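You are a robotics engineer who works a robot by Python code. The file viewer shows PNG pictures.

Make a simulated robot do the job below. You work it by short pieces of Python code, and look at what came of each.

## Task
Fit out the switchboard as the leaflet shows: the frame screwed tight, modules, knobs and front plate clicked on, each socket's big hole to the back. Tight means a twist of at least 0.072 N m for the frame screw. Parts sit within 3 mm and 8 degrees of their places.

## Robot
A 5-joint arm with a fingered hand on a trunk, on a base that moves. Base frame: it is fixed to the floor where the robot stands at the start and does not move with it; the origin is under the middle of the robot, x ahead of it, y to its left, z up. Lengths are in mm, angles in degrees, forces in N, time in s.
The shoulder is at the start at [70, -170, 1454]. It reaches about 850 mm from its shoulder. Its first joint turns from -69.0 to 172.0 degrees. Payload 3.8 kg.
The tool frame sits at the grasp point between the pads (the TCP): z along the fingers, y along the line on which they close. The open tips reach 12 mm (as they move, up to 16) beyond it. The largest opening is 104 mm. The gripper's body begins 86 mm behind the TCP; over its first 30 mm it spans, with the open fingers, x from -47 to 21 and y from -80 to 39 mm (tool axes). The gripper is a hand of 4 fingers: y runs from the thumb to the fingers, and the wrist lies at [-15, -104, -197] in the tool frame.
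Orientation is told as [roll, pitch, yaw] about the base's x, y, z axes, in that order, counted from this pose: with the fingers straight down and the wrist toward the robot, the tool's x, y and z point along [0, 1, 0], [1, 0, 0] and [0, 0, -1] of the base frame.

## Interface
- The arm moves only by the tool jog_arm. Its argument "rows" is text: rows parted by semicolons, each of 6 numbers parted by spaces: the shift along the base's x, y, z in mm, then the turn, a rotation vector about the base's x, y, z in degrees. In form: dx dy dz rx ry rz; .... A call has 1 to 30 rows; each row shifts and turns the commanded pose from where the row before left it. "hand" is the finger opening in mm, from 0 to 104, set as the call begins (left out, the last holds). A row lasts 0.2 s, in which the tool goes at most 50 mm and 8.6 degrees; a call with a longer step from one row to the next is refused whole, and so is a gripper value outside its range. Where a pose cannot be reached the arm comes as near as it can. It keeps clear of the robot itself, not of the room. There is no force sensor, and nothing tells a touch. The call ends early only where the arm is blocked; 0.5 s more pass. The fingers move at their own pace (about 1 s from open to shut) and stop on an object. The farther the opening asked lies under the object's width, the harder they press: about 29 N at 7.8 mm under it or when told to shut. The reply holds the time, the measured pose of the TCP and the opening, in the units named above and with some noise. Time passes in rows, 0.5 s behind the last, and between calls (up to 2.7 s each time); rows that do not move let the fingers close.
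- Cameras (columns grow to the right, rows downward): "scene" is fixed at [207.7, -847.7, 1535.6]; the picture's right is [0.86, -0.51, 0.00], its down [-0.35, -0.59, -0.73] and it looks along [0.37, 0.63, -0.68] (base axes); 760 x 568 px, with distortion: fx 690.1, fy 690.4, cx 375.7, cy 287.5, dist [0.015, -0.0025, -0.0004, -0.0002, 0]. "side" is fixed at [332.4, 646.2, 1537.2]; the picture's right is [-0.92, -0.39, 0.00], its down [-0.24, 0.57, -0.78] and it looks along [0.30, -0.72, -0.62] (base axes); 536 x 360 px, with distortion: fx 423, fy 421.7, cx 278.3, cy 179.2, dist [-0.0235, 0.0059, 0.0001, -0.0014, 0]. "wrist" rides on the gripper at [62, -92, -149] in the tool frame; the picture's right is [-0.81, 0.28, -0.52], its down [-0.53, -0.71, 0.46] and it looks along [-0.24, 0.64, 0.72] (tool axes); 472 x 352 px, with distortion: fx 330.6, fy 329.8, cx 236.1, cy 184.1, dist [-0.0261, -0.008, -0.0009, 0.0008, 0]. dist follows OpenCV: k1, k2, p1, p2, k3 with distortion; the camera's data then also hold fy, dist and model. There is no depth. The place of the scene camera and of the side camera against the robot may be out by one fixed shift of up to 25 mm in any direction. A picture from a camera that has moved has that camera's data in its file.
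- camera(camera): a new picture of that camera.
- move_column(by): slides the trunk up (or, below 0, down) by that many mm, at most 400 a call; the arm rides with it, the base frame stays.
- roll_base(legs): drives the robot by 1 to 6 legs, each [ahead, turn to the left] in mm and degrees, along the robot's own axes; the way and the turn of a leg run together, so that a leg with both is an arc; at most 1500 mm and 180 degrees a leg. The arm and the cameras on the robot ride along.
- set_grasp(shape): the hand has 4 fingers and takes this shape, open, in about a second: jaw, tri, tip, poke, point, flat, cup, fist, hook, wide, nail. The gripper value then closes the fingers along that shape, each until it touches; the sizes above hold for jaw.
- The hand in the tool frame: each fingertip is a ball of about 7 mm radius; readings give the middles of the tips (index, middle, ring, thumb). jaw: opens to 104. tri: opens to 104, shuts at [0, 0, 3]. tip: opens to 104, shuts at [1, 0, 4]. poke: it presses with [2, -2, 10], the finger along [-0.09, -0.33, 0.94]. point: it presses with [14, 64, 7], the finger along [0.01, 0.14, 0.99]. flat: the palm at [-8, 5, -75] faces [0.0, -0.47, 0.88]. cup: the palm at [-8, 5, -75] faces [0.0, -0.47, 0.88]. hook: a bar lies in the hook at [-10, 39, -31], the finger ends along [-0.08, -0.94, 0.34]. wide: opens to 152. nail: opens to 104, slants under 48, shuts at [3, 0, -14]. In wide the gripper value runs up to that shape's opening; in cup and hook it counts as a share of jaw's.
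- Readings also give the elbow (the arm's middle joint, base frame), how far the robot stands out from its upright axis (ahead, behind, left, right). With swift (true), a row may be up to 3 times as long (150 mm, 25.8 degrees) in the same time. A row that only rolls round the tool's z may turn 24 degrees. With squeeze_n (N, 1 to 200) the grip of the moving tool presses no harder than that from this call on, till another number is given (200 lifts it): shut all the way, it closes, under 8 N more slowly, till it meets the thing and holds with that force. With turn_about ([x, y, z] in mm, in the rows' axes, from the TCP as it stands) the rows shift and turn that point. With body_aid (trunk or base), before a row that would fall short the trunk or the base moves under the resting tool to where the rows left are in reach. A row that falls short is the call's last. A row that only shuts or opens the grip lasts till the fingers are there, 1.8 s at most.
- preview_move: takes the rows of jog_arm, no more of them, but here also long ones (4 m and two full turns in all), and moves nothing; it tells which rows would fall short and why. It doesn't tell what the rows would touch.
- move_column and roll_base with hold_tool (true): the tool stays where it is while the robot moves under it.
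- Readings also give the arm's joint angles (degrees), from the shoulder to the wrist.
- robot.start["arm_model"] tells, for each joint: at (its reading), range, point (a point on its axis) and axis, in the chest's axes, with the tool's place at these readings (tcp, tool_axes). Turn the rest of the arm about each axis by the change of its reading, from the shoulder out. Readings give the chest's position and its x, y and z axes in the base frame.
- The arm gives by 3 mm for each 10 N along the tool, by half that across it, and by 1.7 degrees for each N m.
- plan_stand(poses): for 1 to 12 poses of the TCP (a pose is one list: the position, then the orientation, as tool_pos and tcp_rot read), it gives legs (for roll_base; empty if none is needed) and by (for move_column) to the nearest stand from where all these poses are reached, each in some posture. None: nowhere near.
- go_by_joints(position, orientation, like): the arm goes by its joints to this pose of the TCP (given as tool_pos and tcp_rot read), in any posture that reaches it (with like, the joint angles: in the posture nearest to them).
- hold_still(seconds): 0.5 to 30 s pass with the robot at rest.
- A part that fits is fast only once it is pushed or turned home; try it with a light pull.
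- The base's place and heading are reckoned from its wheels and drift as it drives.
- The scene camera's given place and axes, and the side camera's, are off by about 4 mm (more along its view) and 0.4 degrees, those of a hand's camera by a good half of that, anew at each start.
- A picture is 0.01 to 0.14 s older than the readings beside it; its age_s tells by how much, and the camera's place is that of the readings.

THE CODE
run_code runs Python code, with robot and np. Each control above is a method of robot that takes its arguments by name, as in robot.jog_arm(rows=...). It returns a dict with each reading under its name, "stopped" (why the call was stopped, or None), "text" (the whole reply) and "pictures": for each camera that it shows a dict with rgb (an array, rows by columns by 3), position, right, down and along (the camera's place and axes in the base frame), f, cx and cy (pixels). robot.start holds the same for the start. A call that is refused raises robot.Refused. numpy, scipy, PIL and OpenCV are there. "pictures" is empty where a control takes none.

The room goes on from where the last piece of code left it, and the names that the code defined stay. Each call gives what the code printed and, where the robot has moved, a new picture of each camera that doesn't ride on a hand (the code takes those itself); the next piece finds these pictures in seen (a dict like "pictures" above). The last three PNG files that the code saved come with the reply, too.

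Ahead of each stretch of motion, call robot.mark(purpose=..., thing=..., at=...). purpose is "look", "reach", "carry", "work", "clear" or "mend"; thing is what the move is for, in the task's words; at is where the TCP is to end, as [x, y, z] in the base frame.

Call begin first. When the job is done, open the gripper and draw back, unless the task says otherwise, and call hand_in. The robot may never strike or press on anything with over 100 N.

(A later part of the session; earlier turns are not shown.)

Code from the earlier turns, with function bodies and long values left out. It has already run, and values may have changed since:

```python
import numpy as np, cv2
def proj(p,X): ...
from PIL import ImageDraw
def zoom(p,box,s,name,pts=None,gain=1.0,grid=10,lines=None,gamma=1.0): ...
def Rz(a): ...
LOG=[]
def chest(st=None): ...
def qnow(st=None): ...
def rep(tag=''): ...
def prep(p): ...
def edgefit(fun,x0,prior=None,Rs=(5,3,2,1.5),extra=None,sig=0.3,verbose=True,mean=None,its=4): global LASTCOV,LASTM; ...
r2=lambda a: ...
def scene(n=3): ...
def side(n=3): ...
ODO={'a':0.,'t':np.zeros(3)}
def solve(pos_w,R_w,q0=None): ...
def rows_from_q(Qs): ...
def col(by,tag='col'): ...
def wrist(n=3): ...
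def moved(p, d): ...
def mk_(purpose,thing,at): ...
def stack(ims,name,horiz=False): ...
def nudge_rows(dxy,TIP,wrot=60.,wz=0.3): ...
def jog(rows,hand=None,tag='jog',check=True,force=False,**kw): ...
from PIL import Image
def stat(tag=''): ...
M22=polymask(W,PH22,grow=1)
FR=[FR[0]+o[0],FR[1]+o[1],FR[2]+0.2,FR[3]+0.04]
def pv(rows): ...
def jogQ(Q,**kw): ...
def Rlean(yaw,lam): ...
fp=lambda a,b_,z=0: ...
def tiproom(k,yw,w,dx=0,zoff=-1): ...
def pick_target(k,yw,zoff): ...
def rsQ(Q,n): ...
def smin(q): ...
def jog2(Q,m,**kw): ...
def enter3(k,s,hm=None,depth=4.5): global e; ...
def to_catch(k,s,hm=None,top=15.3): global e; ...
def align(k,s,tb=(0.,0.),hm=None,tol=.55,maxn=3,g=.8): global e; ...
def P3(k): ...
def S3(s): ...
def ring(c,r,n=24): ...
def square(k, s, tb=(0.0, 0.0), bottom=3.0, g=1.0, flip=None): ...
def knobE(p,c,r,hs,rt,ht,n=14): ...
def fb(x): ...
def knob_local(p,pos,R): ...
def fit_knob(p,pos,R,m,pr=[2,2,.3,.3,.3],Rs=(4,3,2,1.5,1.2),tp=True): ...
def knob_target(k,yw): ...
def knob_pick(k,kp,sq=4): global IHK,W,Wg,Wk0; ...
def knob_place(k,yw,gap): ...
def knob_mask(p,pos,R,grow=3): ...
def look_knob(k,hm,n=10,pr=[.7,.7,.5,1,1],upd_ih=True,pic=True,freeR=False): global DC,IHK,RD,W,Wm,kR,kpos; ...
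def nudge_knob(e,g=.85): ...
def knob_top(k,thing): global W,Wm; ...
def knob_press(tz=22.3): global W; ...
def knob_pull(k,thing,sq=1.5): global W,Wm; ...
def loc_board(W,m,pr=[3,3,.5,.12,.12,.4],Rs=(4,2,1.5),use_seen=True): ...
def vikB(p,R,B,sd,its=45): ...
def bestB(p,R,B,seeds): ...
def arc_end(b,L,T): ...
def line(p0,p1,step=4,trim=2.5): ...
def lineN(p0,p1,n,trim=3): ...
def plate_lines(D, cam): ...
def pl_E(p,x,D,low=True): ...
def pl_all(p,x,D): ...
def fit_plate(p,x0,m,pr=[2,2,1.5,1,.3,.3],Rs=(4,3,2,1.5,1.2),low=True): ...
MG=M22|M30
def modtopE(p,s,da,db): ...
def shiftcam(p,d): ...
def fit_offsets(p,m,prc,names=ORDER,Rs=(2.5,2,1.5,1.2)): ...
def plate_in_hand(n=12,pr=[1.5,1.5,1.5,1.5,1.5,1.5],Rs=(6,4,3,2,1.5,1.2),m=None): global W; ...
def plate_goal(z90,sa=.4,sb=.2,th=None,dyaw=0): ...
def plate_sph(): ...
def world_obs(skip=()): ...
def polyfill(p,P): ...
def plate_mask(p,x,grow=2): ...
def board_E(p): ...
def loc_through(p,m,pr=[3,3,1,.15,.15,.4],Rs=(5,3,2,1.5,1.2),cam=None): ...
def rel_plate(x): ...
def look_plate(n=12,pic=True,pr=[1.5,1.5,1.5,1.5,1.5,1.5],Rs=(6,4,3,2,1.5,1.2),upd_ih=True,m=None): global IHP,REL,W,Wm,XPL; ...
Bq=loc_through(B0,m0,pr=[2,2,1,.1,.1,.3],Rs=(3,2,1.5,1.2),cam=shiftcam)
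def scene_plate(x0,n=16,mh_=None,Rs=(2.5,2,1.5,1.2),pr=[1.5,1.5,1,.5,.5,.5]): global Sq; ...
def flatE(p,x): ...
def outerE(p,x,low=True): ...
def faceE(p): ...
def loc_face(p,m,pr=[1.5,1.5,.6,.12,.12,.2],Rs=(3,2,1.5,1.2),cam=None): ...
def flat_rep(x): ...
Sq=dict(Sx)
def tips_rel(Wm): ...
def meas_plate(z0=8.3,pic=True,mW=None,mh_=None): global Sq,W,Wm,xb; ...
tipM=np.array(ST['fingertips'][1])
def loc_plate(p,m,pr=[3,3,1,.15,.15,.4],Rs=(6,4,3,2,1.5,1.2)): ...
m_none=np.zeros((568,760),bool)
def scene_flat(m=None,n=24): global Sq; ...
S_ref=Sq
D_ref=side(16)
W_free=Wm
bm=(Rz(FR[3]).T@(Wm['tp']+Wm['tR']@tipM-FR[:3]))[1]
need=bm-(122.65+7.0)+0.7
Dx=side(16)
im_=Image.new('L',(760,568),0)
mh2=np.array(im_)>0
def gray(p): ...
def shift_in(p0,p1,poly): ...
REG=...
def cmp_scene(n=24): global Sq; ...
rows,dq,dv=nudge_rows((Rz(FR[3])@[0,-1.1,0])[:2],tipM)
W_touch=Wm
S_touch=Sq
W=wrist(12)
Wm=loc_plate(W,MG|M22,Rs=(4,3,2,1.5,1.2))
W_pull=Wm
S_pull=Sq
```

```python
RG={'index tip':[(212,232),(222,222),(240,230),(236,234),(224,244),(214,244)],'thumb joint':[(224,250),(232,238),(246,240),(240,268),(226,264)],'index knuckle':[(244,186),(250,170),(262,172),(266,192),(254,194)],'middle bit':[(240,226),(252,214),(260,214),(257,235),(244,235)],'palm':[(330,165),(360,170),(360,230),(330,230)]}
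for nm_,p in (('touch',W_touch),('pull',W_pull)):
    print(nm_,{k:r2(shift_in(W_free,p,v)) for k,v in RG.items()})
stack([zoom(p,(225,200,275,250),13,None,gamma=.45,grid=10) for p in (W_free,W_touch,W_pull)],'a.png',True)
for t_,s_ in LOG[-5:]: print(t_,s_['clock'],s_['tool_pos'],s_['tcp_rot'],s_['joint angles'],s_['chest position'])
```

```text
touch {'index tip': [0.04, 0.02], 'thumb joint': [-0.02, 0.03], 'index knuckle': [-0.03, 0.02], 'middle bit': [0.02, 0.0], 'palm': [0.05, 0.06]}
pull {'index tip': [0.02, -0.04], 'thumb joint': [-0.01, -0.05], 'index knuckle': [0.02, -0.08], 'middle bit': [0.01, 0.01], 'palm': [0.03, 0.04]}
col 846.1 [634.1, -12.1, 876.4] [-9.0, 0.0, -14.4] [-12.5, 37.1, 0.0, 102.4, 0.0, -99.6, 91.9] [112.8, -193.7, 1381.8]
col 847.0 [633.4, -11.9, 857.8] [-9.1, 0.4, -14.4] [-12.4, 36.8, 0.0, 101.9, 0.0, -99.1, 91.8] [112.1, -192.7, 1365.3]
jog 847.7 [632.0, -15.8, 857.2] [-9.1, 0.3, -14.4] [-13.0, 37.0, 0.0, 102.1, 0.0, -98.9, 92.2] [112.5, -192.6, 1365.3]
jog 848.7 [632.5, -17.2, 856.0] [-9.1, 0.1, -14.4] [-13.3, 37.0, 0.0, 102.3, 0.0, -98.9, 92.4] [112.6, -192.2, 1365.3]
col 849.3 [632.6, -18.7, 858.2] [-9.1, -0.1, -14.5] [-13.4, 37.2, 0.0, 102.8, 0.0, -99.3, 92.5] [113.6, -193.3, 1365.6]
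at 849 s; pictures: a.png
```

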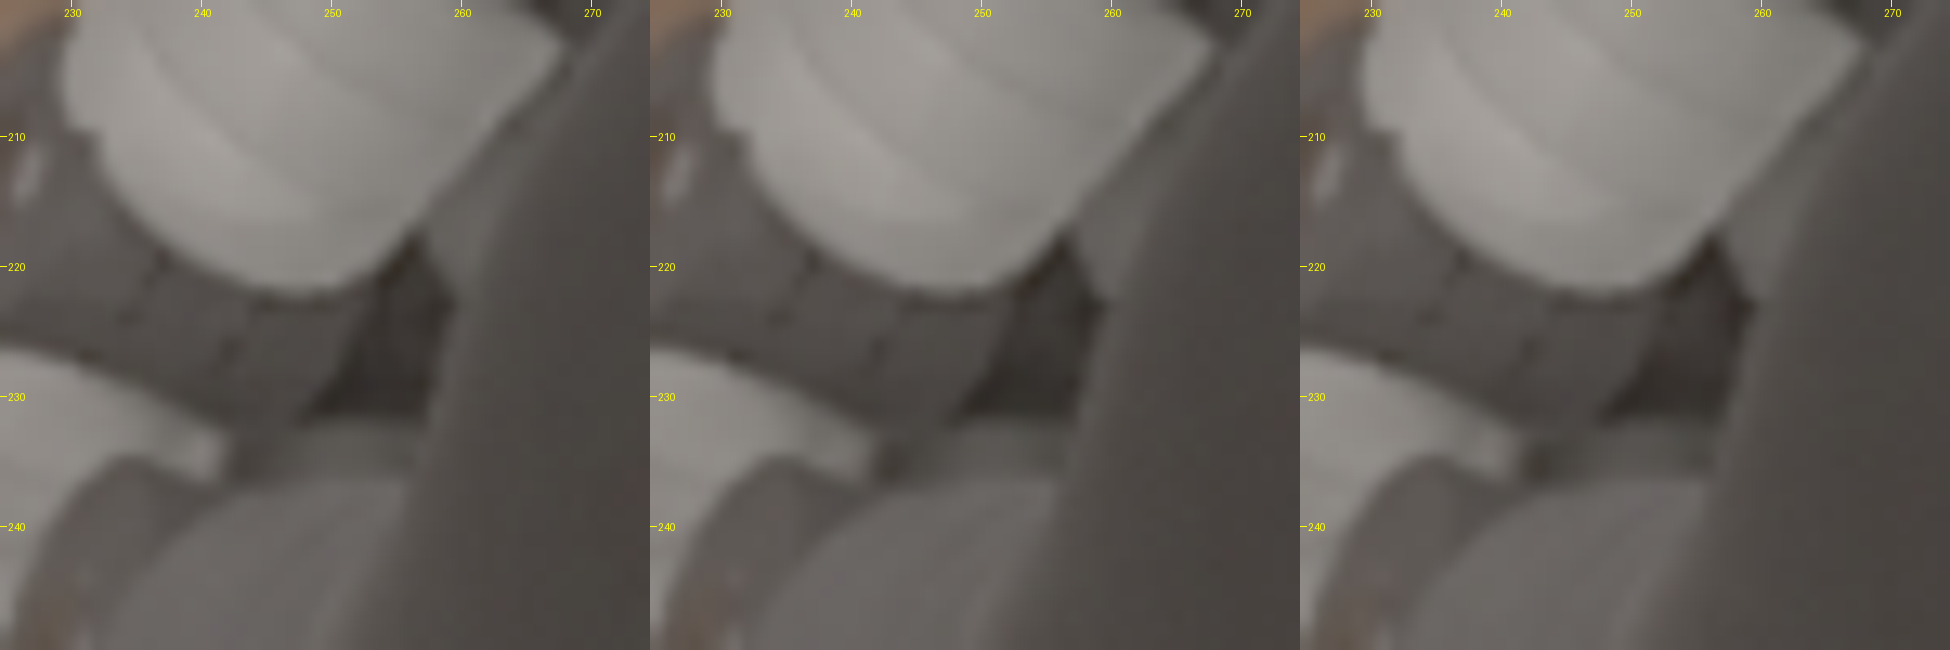

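```python
rows,dq,dv=nudge_rows((Rz(FR[3])@[0,-1.3,0])[:2],tipM)
jog(list(rows)+[np.zeros(6)]); stat('in')
W=wrist(16); Wm=loc_plate(W,MG|M22,Rs=(4,3,2,1.5,1.2)); tips_rel(Wm); W_t2=Wm; cmp_scene(); S_t2=Sq
print({k:r2(shift_in(W_free,W_t2,v)) for k,v in RG.items()})
```

```text
in t 849.7 z 858.5 rot [-9.4, -0.1, -14.4] gap 0.0 tips [8.3, 2.5, 3.8] [-8.5, 2.5, 2.5] [0.1, -3.8, 2.0] trunk 122.0
fit [(39, 39), (7, 7)]
loc [0.04, 0.24, -0.21, -0.05, 0.02, 0.06] sd [0.22, 0.48, 0.51, 0.12, 0.15, 0.08]
tcp [0.01, 136.38, 5.12]
index [8.3, 2.5, 3.8] [2.5, 143.94, 0.0]
middle [-8.5, 2.5, 2.5] [2.52, 127.59, 4.06]
thumb [0.1, -3.8, 2.0] [-3.79, 136.14, 3.12]
{'S2 holes': [-0.01, 0.0], 'plate far corner': [-0.08, -0.1], 'plate near corner': [-0.02, 0.03], 'orange': [-0.02, 0.03], 'wood corner': [-0.17, 0.02], 'leaflet': [-0.13, 0.02]}
{'index tip': [0.01, -0.04], 'thumb joint': [0.05, -0.07], 'index knuckle': [-0.01, -0.04], 'middle bit': [0.0, 0.05], 'palm': [0.02, 0.05]}
at 850 s; pictures: scene, side
```

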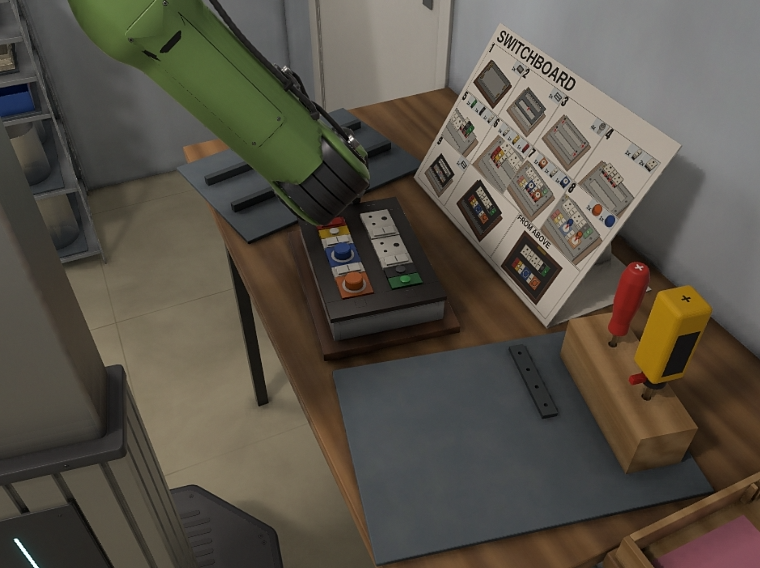

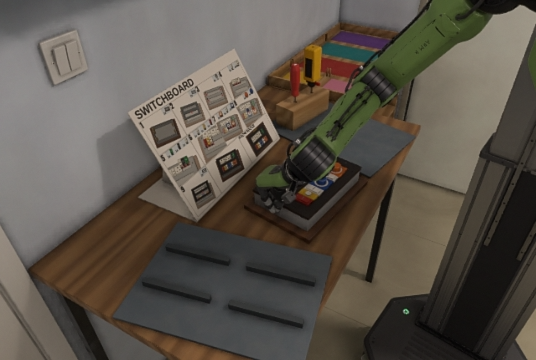

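```python
col(2.5); stat('pull2')
W=wrist(16); Wm=loc_plate(W,MG|M22,Rs=(4,3,2,1.5,1.2)); tips_rel(Wm); W_p2=Wm; cmp_scene(); S_p2=Sq
print({k:r2(shift_in(W_free,W_p2,v)) for k,v in RG.items()})
RW={'red corner':[(284,302),(312,302),(322,335),(282,340)],'plate edge':[(228,300),(252,300),(240,346),(216,346)],'wood':[(190,215),(212,185),(222,190),(200,225)],'leaflet':[(240,60),(300,60),(300,110),(240,110)]}
seq=[('free',W_free),('touch',W_touch),('pull',W_pull),('in2',W_t2),('pull2',W_p2)]
for (n0,p0),(n1,p1) in zip(seq[1:-1],seq[2:]): print(n0,'->',n1,{k:r2(shift_in(p0,p1,v)) for k,v in RW.items()})
P_=np.array([fp(-14,90,10.7)])
for nm_,d in (('tool up 1',[0,0,1]),('tool b -1',Rz(FR[3])@[0,-1,0])): print(nm_,r2(proj(moved(Wm,np.r_[d,0,0,0]),P_)[0]-proj(Wm,P_)[0]))
stack([zoom(p,(170,170,330,352),5.5,None,gamma=.55,grid=20) for p in (W_t2,W_p2)],'a.png',True)
stack([zoom(p,(340,180,420,235),11,None,gamma=.6,grid=20) for p in (S_t2,S_p2)],'b.png',True)
```

```text
pull2 t 850.5 z 861.7 rot [-9.5, -0.2, -14.4] gap 0.0 tips [8.3, 2.5, 3.8] [-8.5, 2.5, 2.5] [0.1, -3.8, 2.0] trunk 119.0
fit [(39, 38), (7, 5)]
loc [0.96, 2.14, 0.89, -0.14, 0.01, -0.38] sd [0.24, 0.48, 0.54, 0.12, 0.15, 0.09]
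tcp [-0.25, 139.16, 9.09]
index [8.3, 2.5, 3.8] [2.32, 146.69, 3.95]
middle [-8.5, 2.5, 2.5] [2.19, 130.35, 8.06]
thumb [0.1, -3.8, 2.0] [-4.04, 138.95, 7.09]
{'S2 holes': [0.01, 0.07], 'plate far corner': [-0.26, -0.85], 'plate near corner': [0.17, 0.08], 'orange': [0.02, 0.07], 'wood corner': [-0.14, 0.03], 'leaflet': [-0.16, -0.0]}
{'index tip': [-0.04, -0.08], 'thumb joint': [0.03, -0.09], 'index knuckle': [-0.01, -0.06], 'middle bit': [-0.05, 0.01], 'palm': [0.04, 0.05]}
touch -> pull {'red corner': [-3.21, 0.32], 'plate edge': [-24.89, 72.45], 'wood': [-2.23, 1.09], 'leaflet': [-2.21, 1.36]}
pull -> in2 {'red corner': [-1.47, -0.34], 'plate edge': [-0.61, -2.54], 'wood': [-0.68, -1.22], 'leaflet': [-0.47, -0.18]}
in2 -> pull2 {'red corner': [-3.92, 0.37], 'plate edge': [0.12, 1.34], 'wood': [-2.77, 1.36], 'leaflet': [-2.55, 1.39]}
tool up 1 [-1.29, 0.18]
tool b -1 [-1.12, -0.77]
at 850 s; pictures: scene, side, a.png, b.png
```

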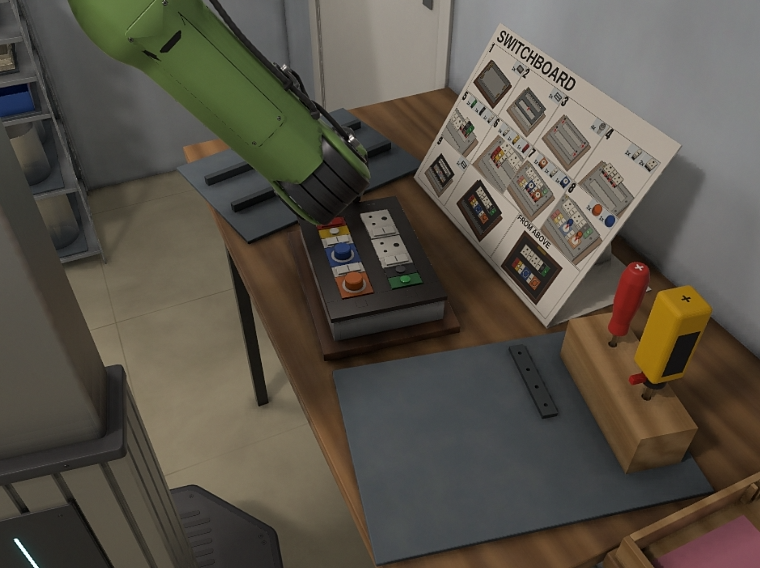

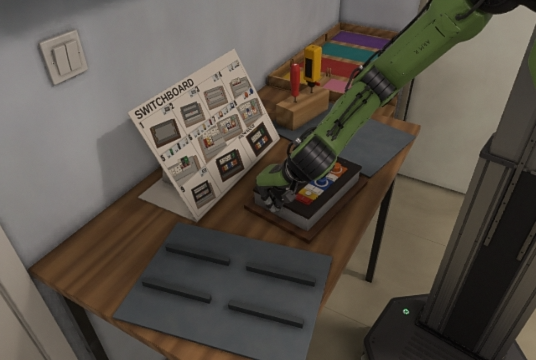

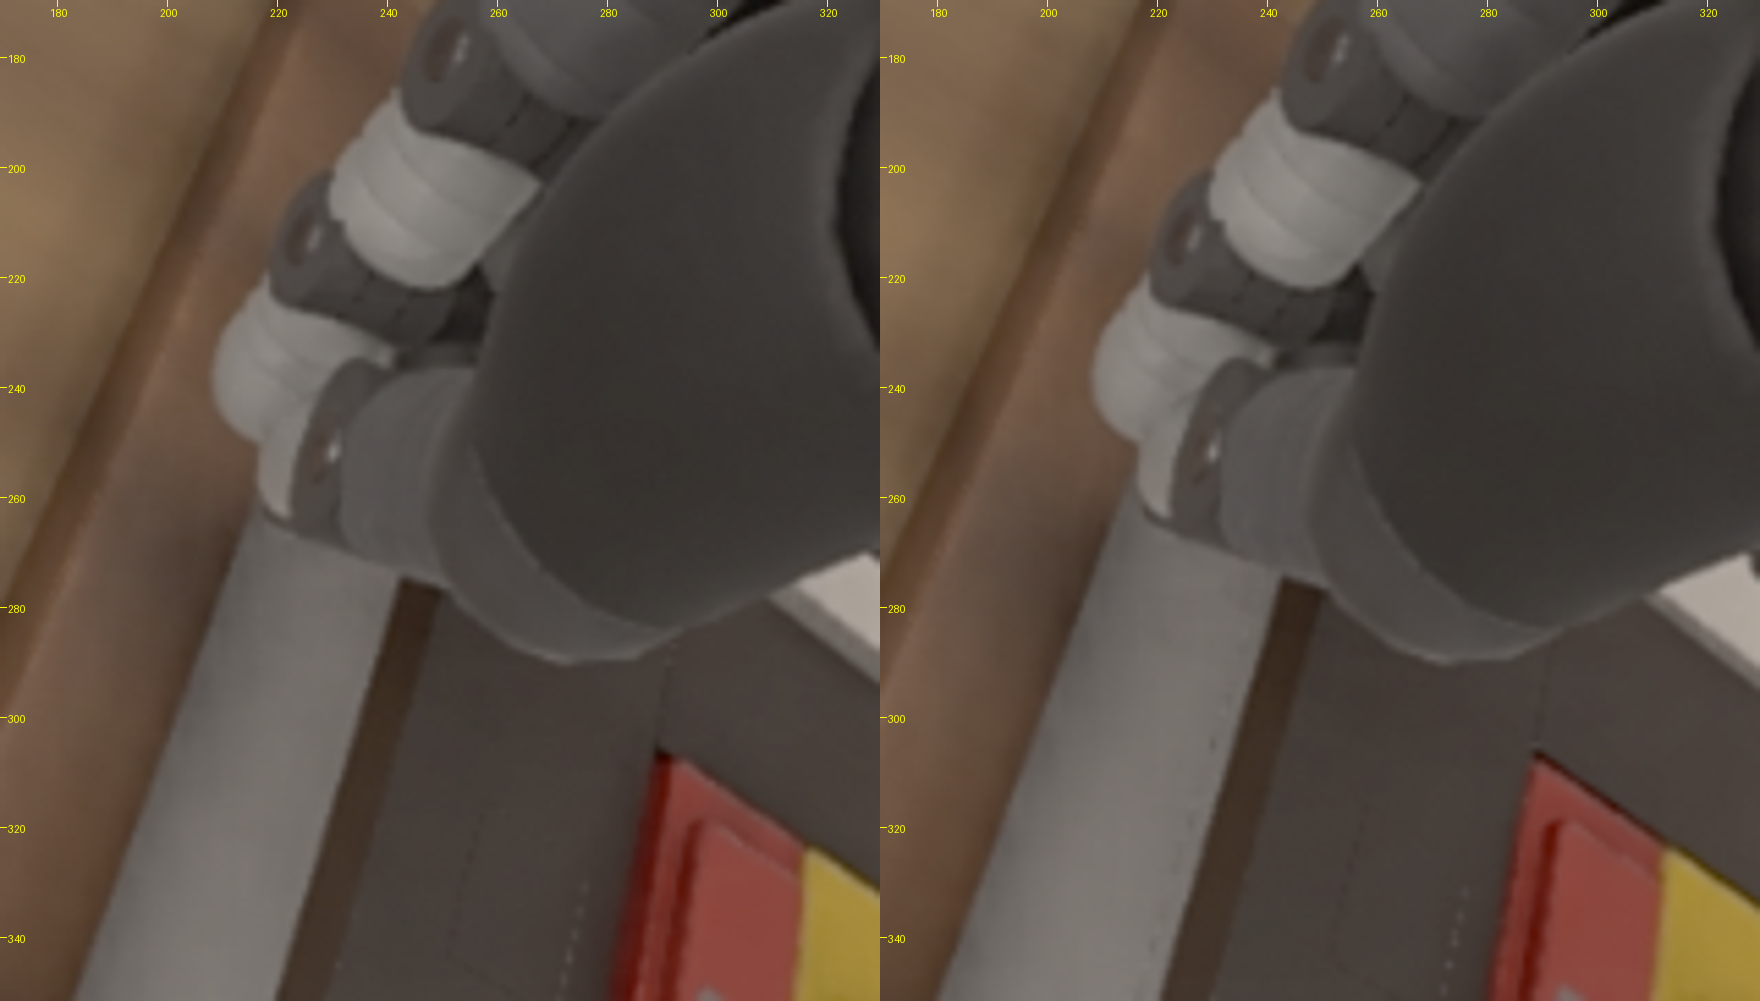

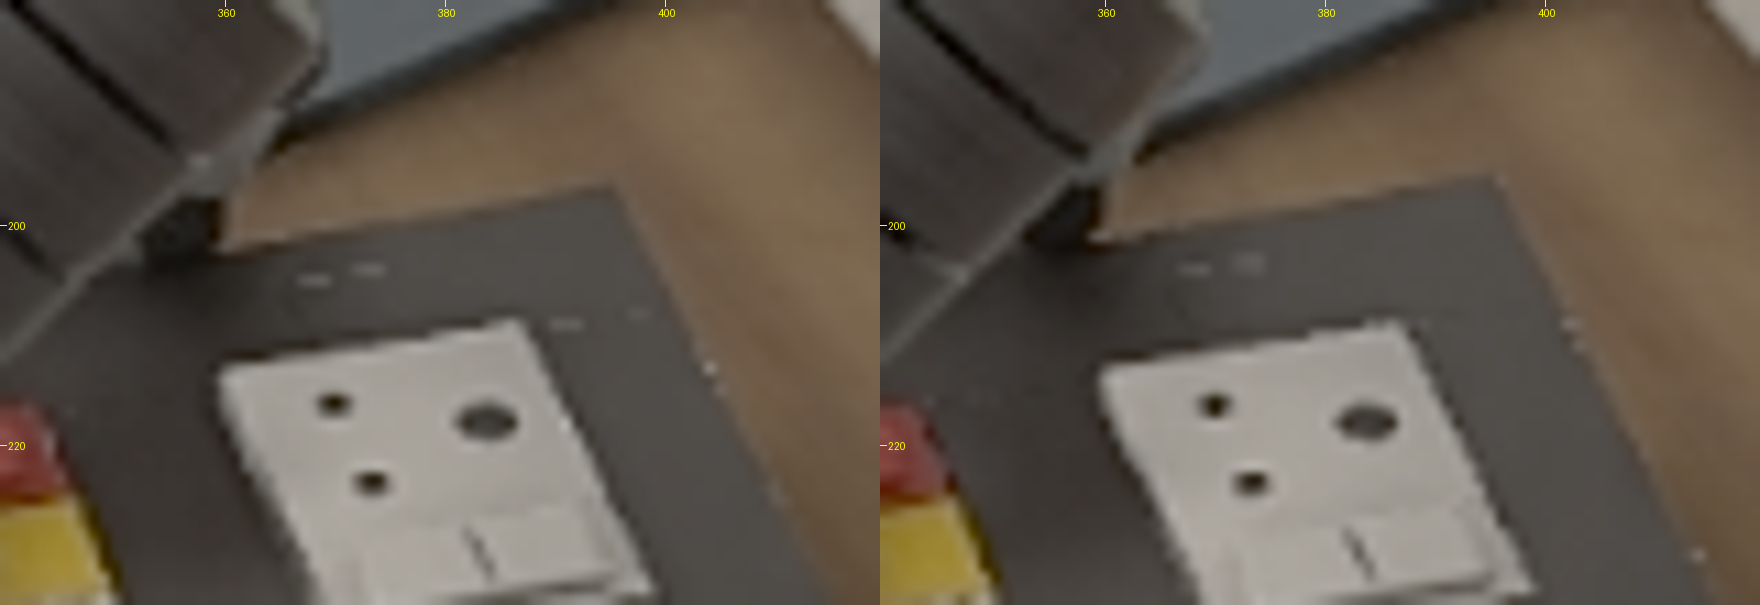

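```python
def scene_flat2(m,x0=None,n=24,pr=[1,1,2,.3,1,1],Rs=(2.5,2,1.5,1.2),new=True):
    global Sq
    if new:
        Sx=scene(n); prep(Sx); Sq=dict(Sx)
        for k in ('position','right','down','along'): Sq[k]=Bq[k]
    x0=np.r_[fp(0.15,0,8.2),FR[3],0,0] if x0 is None else x0
    xs=edgefit(lambda x:[(Sq,outerE(Sq,x),0,m)],x0,pr,Rs=Rs); flat_rep(xs); return xs
Sq=S_t2; scene_flat2(mh2,new=False,pr=[.3,.3,2,.2,1,1]); 
x0=np.r_[fp(0.15,-.6,9.3),FR[3],.5,0]
xs=scene_flat2(mh2,x0=x0,pr=[.3,.2,2,.2,1,1]); cmp_scene()
REG2={'near back corner':[(435,288),(452,288),(452,303),(436,305)],'near edge mid':[(370,303),(400,298),(401,310),(371,316)],'front edge mid':[(306,255),(316,255),(322,280),(313,280)],'back edge mid':[(410,235),(420,232),(432,258),(423,262)],'red':[(334,224),(346,219),(349,228),(338,232)],'yellow':[(324,232),(342,226),(345,234),(326,238)],'S1':[(376,238),(402,237),(406,252),(380,254)],'green':[(393,274),(415,271),(418,281),(396,285)]}
print({k:r2(shift_in(S_t2,Sq,v)) for k,v in REG2.items()})
stack([zoom(p,(285,180,460,345),5.6,None,gamma=.6,grid=20) for p in (S_t2,Sq)],'b.png',True)
Dx=side(24)
stack([zoom(p,(265,150,375,228),9,None,gamma=.6,grid=20) for p in (D_ref,Dx)],'a.png',True)
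```

```text
fit [(210, 178)]
plate a,b,top [0.22, -0.26, 8.1] yaw -0.12 corner tops {'BL': 7.94, 'BR': 7.93, 'FL': 8.28, 'FRt': 8.27}
fit [(210, 174)]
plate a,b,top [0.35, -0.68, 9.43] yaw -0.01 corner tops {'BL': 9.94, 'BR': 8.26, 'FL': 10.59, 'FRt': 8.91}
{'S2 holes': [0.02, 0.03], 'plate far corner': [-0.26, -0.88], 'plate near corner': [0.18, 0.07], 'orange': [0.02, 0.07], 'wood corner': [-0.15, 0.03], 'leaflet': [-0.16, -0.0]}
{'near back corner': [-0.01, 0.04], 'near edge mid': [0.06, 0.04], 'front edge mid': [-0.15, -1.04], 'back edge mid': [-0.13, -0.32], 'red': [0.08, 0.01], 'yellow': [0.05, -0.01], 'S1': [0.02, 0.04], 'green': [0.17, 0.02]}
at 850 s; pictures: b.png, a.png
```

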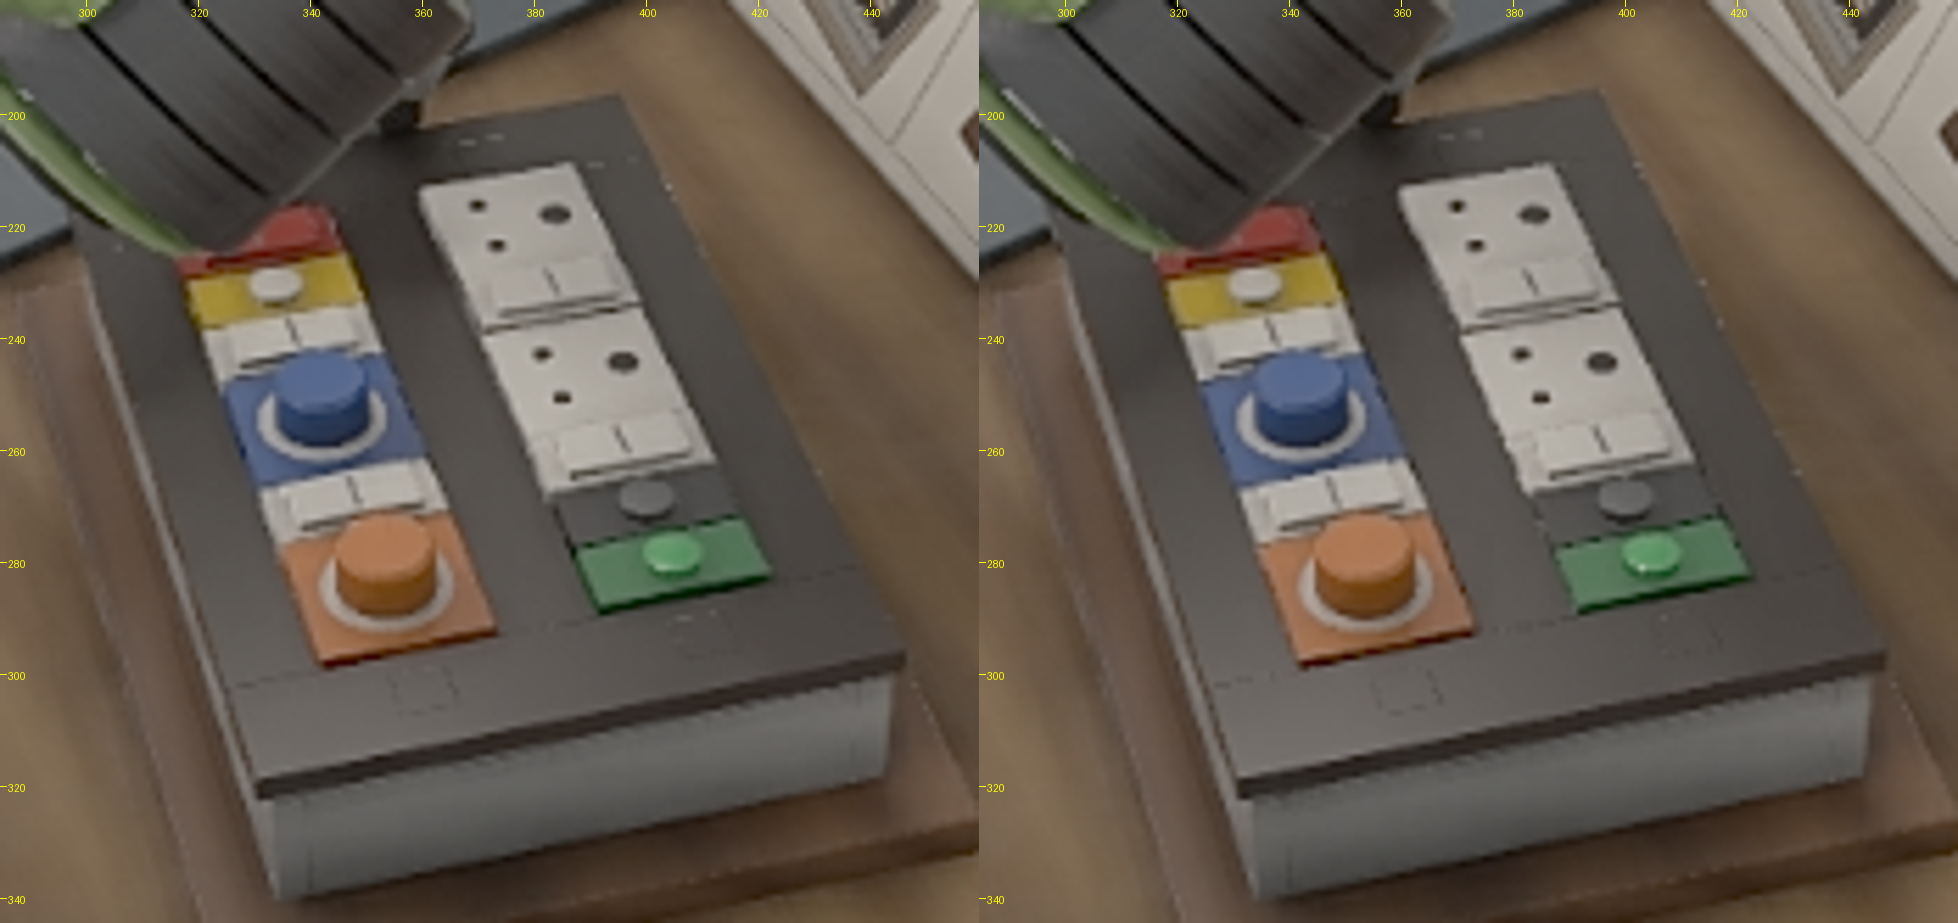

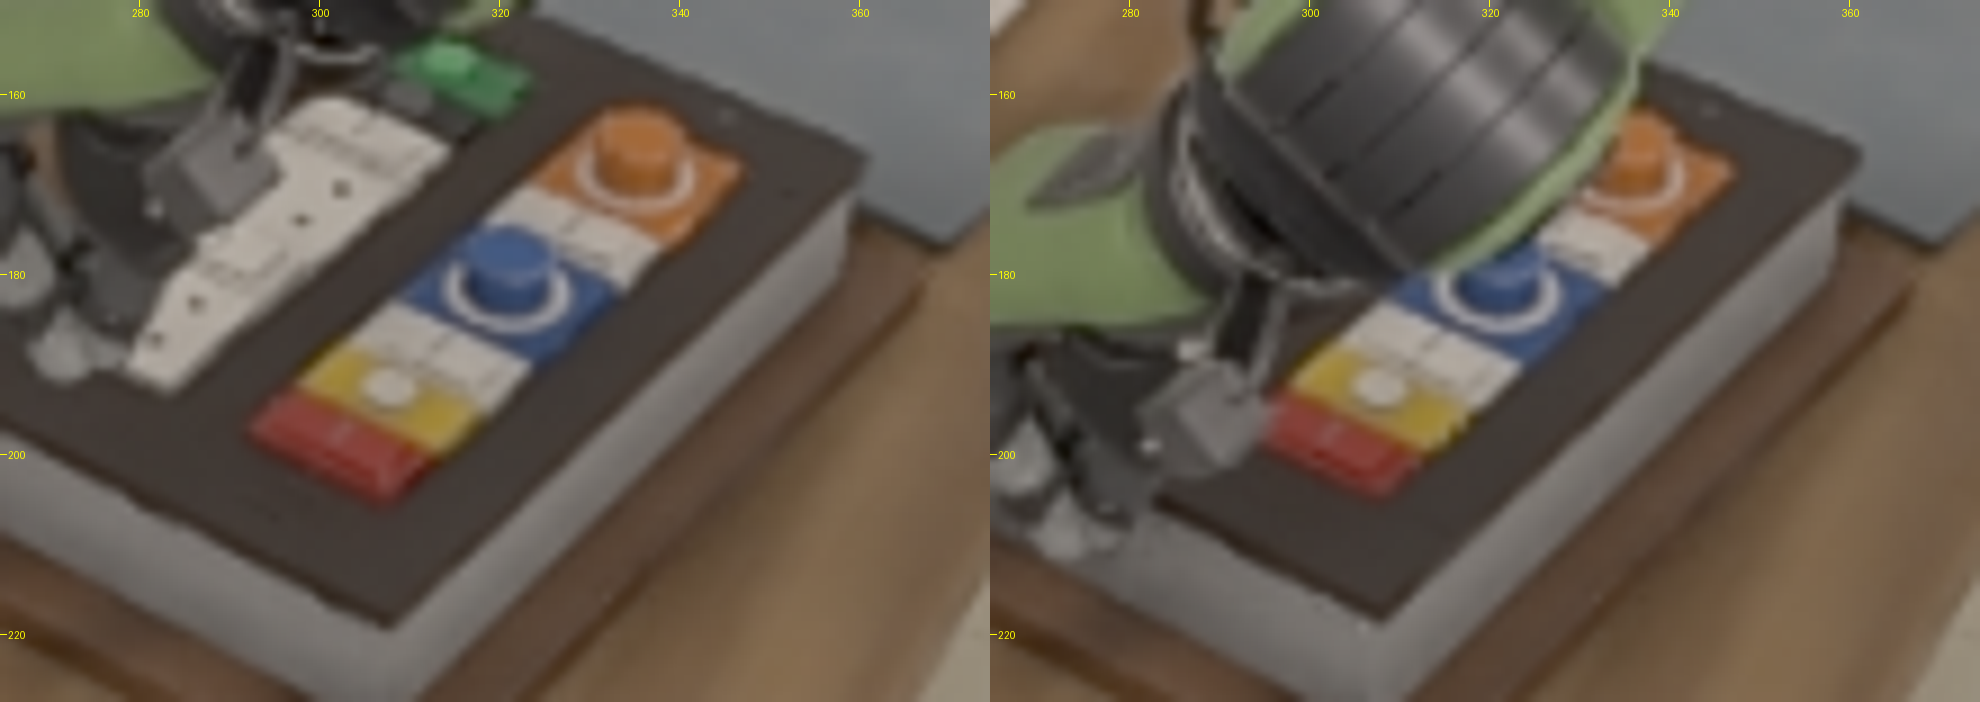

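```python
robot.mark(**mk_('mend','front plate (freed by the pull; let it settle)',fp(0,140,8)))
rows,dq,dv=nudge_rows((Rz(FR[3])@[0,3.5,0])[:2],tipM)
jog([rows[0]/2,rows[0]/2,np.zeros(6)]); stat('off')
xs=scene_flat2(mh2,x0=np.r_[fp(0.15,-.3,8.8),FR[3],0,0],pr=[.3,.3,2,.2,1,1]); cmp_scene(); S_off=Sq
W=wrist(16); W_off=W
print({k:r2(shift_in(S_t2,Sq,v)) for k,v in REG2.items()})
stack([zoom(p,(170,220,350,352),3.7,None,gamma=.55,grid=20) for p in (W_t2,W_p2,W_off)],'a.png',True)
```

```text
off t 851.1 z 862.2 rot [-9.1, -0.2, -14.4] gap 0.0 tips [8.3, 2.5, 3.8] [-8.5, 2.5, 2.5] [0.1, -3.8, 2.0] trunk 119.0
fit [(212, 175)]
plate a,b,top [0.23, -0.45, 8.9] yaw 0.01 corner tops {'BL': 8.92, 'BR': 8.82, 'FL': 8.98, 'FRt': 8.88}
{'S2 holes': [0.02, 0.04], 'plate far corner': [-0.38, -0.46], 'plate near corner': [0.14, -0.08], 'orange': [-0.02, 0.06], 'wood corner': [-0.14, 0.07], 'leaflet': [-0.14, 0.03]}
{'near back corner': [-0.02, -0.38], 'near edge mid': [-0.73, -0.07], 'front edge mid': [-0.04, -0.55], 'back edge mid': [0.17, 0.05], 'red': [-0.01, -0.0], 'yellow': [0.01, 0.01], 'S1': [0.01, -0.0], 'green': [0.05, 0.0]}
at 851 s; pictures: scene, side, a.png
```

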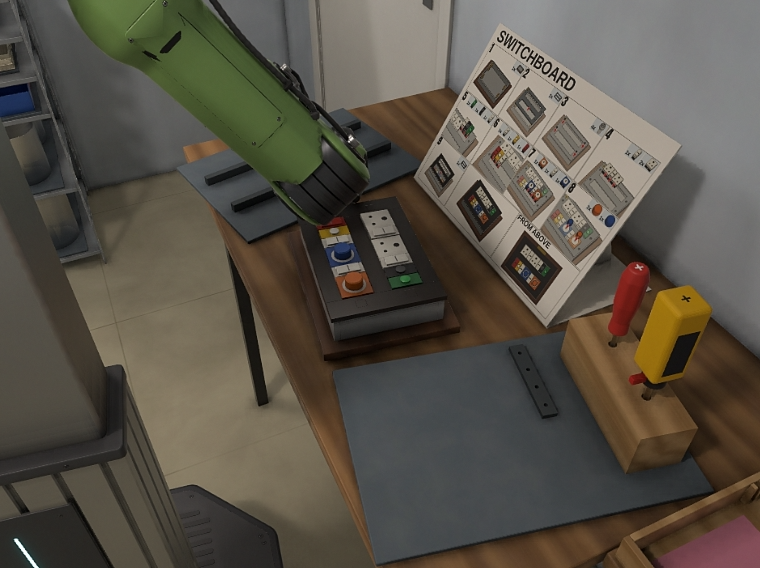

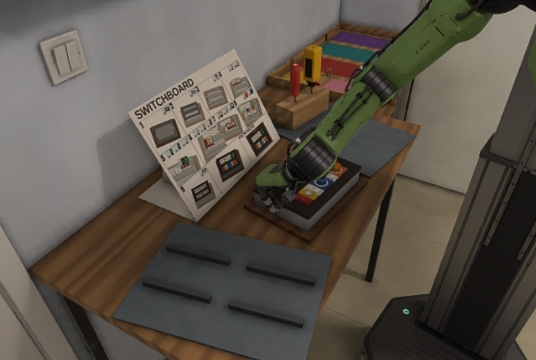

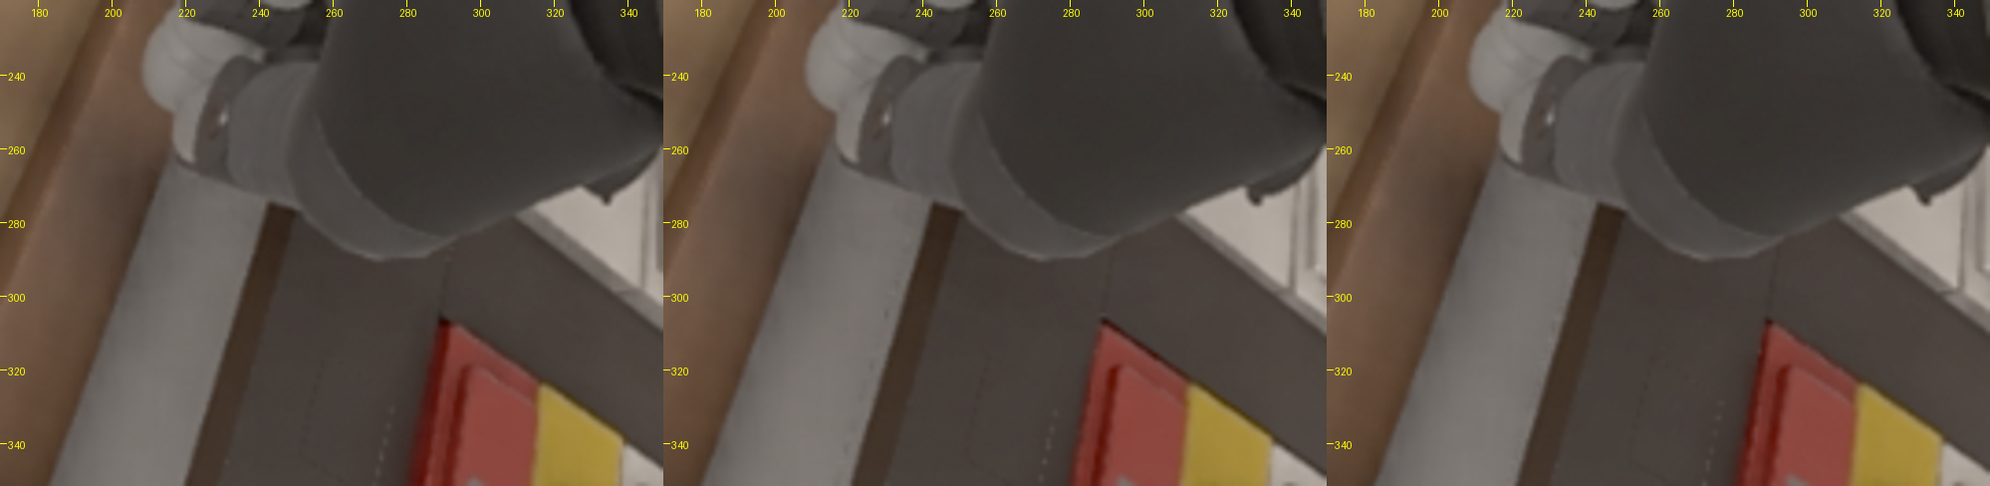

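```python
W=wrist(8)
def loc_mod(p,m,pr=[1.5,1.5,.8,.12,.12,.15]): return loc_face(p,m,pr=pr)
Wm=loc_mod(W,MG|M22); tips_rel(Wm); print('odo',r2(Rz(FR[3]).T@(W['tp']-FR[:3])))
Rc=Rlean(-14.7,-5); pc=fp(0,-8,30)
xc,e=solve(pc,Rc,np.array([-45.,44.6,111,-79.3,116.7])); h0=chest()[0][2]
xn,e2=solve(W['tp'],W['tR'],qnow())
print(r2(xc),e,r2(xn),h0,'col',xc[5]-xn[5])
Q=np.array([qnow()+(xc[:5]-qnow())*s for s in np.linspace(0,1,6)]); rows=rows_from_q(Q); print(r2(rows),pv(rows))
P=W['tp']+[0,0,xc[5]-xn[5]]+np.cumsum(rows[:,:3],0)@Rz(ODO['a']).T; print(r2((P-FR[:3])@Rz(FR[3])))
```

```text
fit [(39, 39)]
loc [0.13, -0.37, -0.42, 0.03, 0.01, 0.02] sd [0.21, 0.69, 0.48, 0.1, 0.12, 0.11]
tcp [-0.79, 137.66, 8.43]
index [8.3, 2.5, 3.8] [1.72, 145.25, 3.37]
middle [-8.5, 2.5, 2.5] [1.72, 128.87, 7.3]
thumb [0.1, -3.8, 2.0] [-4.58, 137.44, 6.43]
odo [-1.01, 137.98, 8.84]
[-43.56, 44.01, 110.46, -80.48, 115.48, 1431.34] 0.0002557094442929547 [-13.22, 37.22, 102.95, -99.58, 92.36, 1366.74] 1365.6 col 64.59251240385333
[[-2.93, -28.52, -13.49, 0.71, -1.14, -0.1], [-4.92, -28.5, -11.19, 0.79, -0.67, 0.03], [-6.96, -28.41, -9.0, 0.85, -0.18, 0.1], [-9.02, -28.28, -6.87, 0.88, 0.32, 0.08], [-11.08, -28.15, -4.77, 0.87, 0.84, -0.01]] every row is in reach
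[[3.24, 109.63, 59.94], [5.55, 80.8, 48.75], [5.87, 51.56, 39.75], [4.16, 21.92, 32.89], [0.42, -8.09, 28.11]]
at 851 s; pictures: scene, side
```

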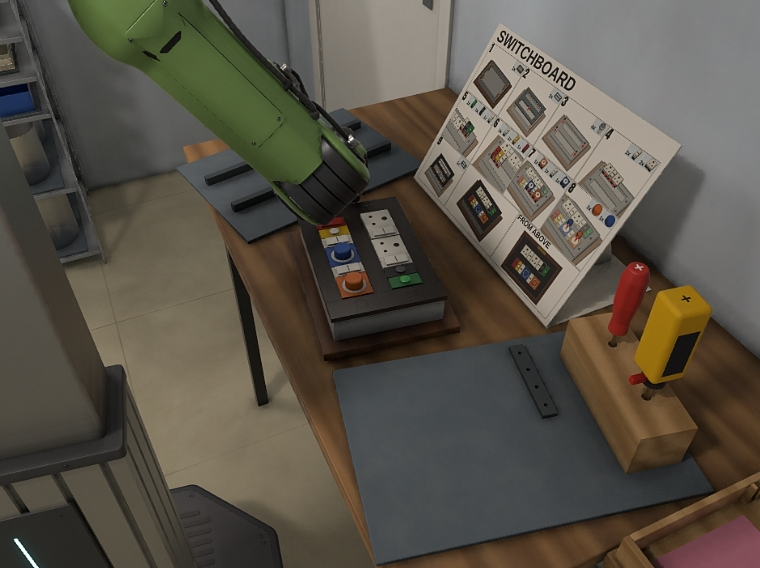

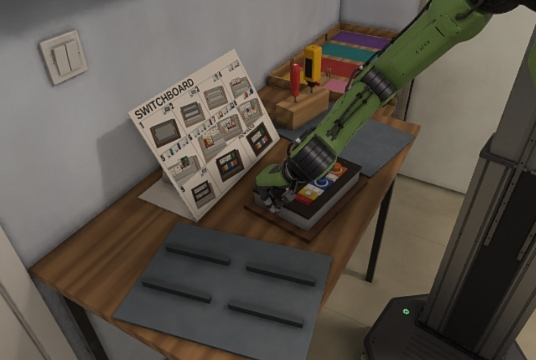

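```python
robot.mark(**mk_('mend','front plate (press it home again)',fp(0,-8,20)))
col(66.5)
S_proud=None; xs=scene_flat2(m_none,x0=np.r_[fp(0.15,-.3,9),FR[3],0,0],pr=[.3,.3,2,.2,1,1]); S_proud=Sq
Q=np.array([qnow()+(xc[:5]-qnow())*s for s in np.linspace(0,1,6)])
jogQ(Q); rep()
meas_plate(z0=9)
```

```text
fit [(252, 199)]
plate a,b,top [0.14, -0.4, 8.99] yaw 0.01 corner tops {'BL': 9.03, 'BR': 8.79, 'FL': 9.18, 'FRt': 8.94}
 t 854.0 tcp [595.3, -157.2, 888.1] [-4.8, 0.0, -14.2] gap 0.0 q [-43.8  44.2 110.9 -80.5 115.8] h 1435.0 base [ 112.  -192.8   75.4] model err [-0.4 -1.1 -0.2] [-0.05, -0.05, 0.04] 
fit [(173, 157)]
loc [0.26, 0.47, 0.34, 0.01, -0.14, -0.03] sd [0.05, 0.05, 0.08, 0.07, 0.05, 0.03]
tcp [-0.49, -6.79, 34.2]
index [8.3, 2.5, 3.8] [1.99, 1.17, 29.72]
middle [-8.3, 0.9, 2.6] [0.44, -15.27, 32.3]
thumb [0.1, -3.8, 2.0] [-4.29, -6.87, 32.19]
fit [(207, 162)]
plate a,b,top [0.15, -0.24, 8.92] yaw 0.05 corner tops {'BL': 9.23, 'BR': 8.76, 'FL': 9.09, 'FRt': 8.61}
fit [(55, 54)]
plate a,b,top [0.08, -0.13, 8.97] yaw 0.12 corner tops {'BL': 9.44, 'BR': 9.66, 'FL': 8.28, 'FRt': 8.5}
fit [(55, 54), (207, 167)]
plate a,b,top [0.06, -0.38, 9.25] yaw 0.18 corner tops {'BL': 9.75, 'BR': 9.07, 'FL': 9.43, 'FRt': 8.75}
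at 854 s; pictures: scene, side, a.png, b.png
```

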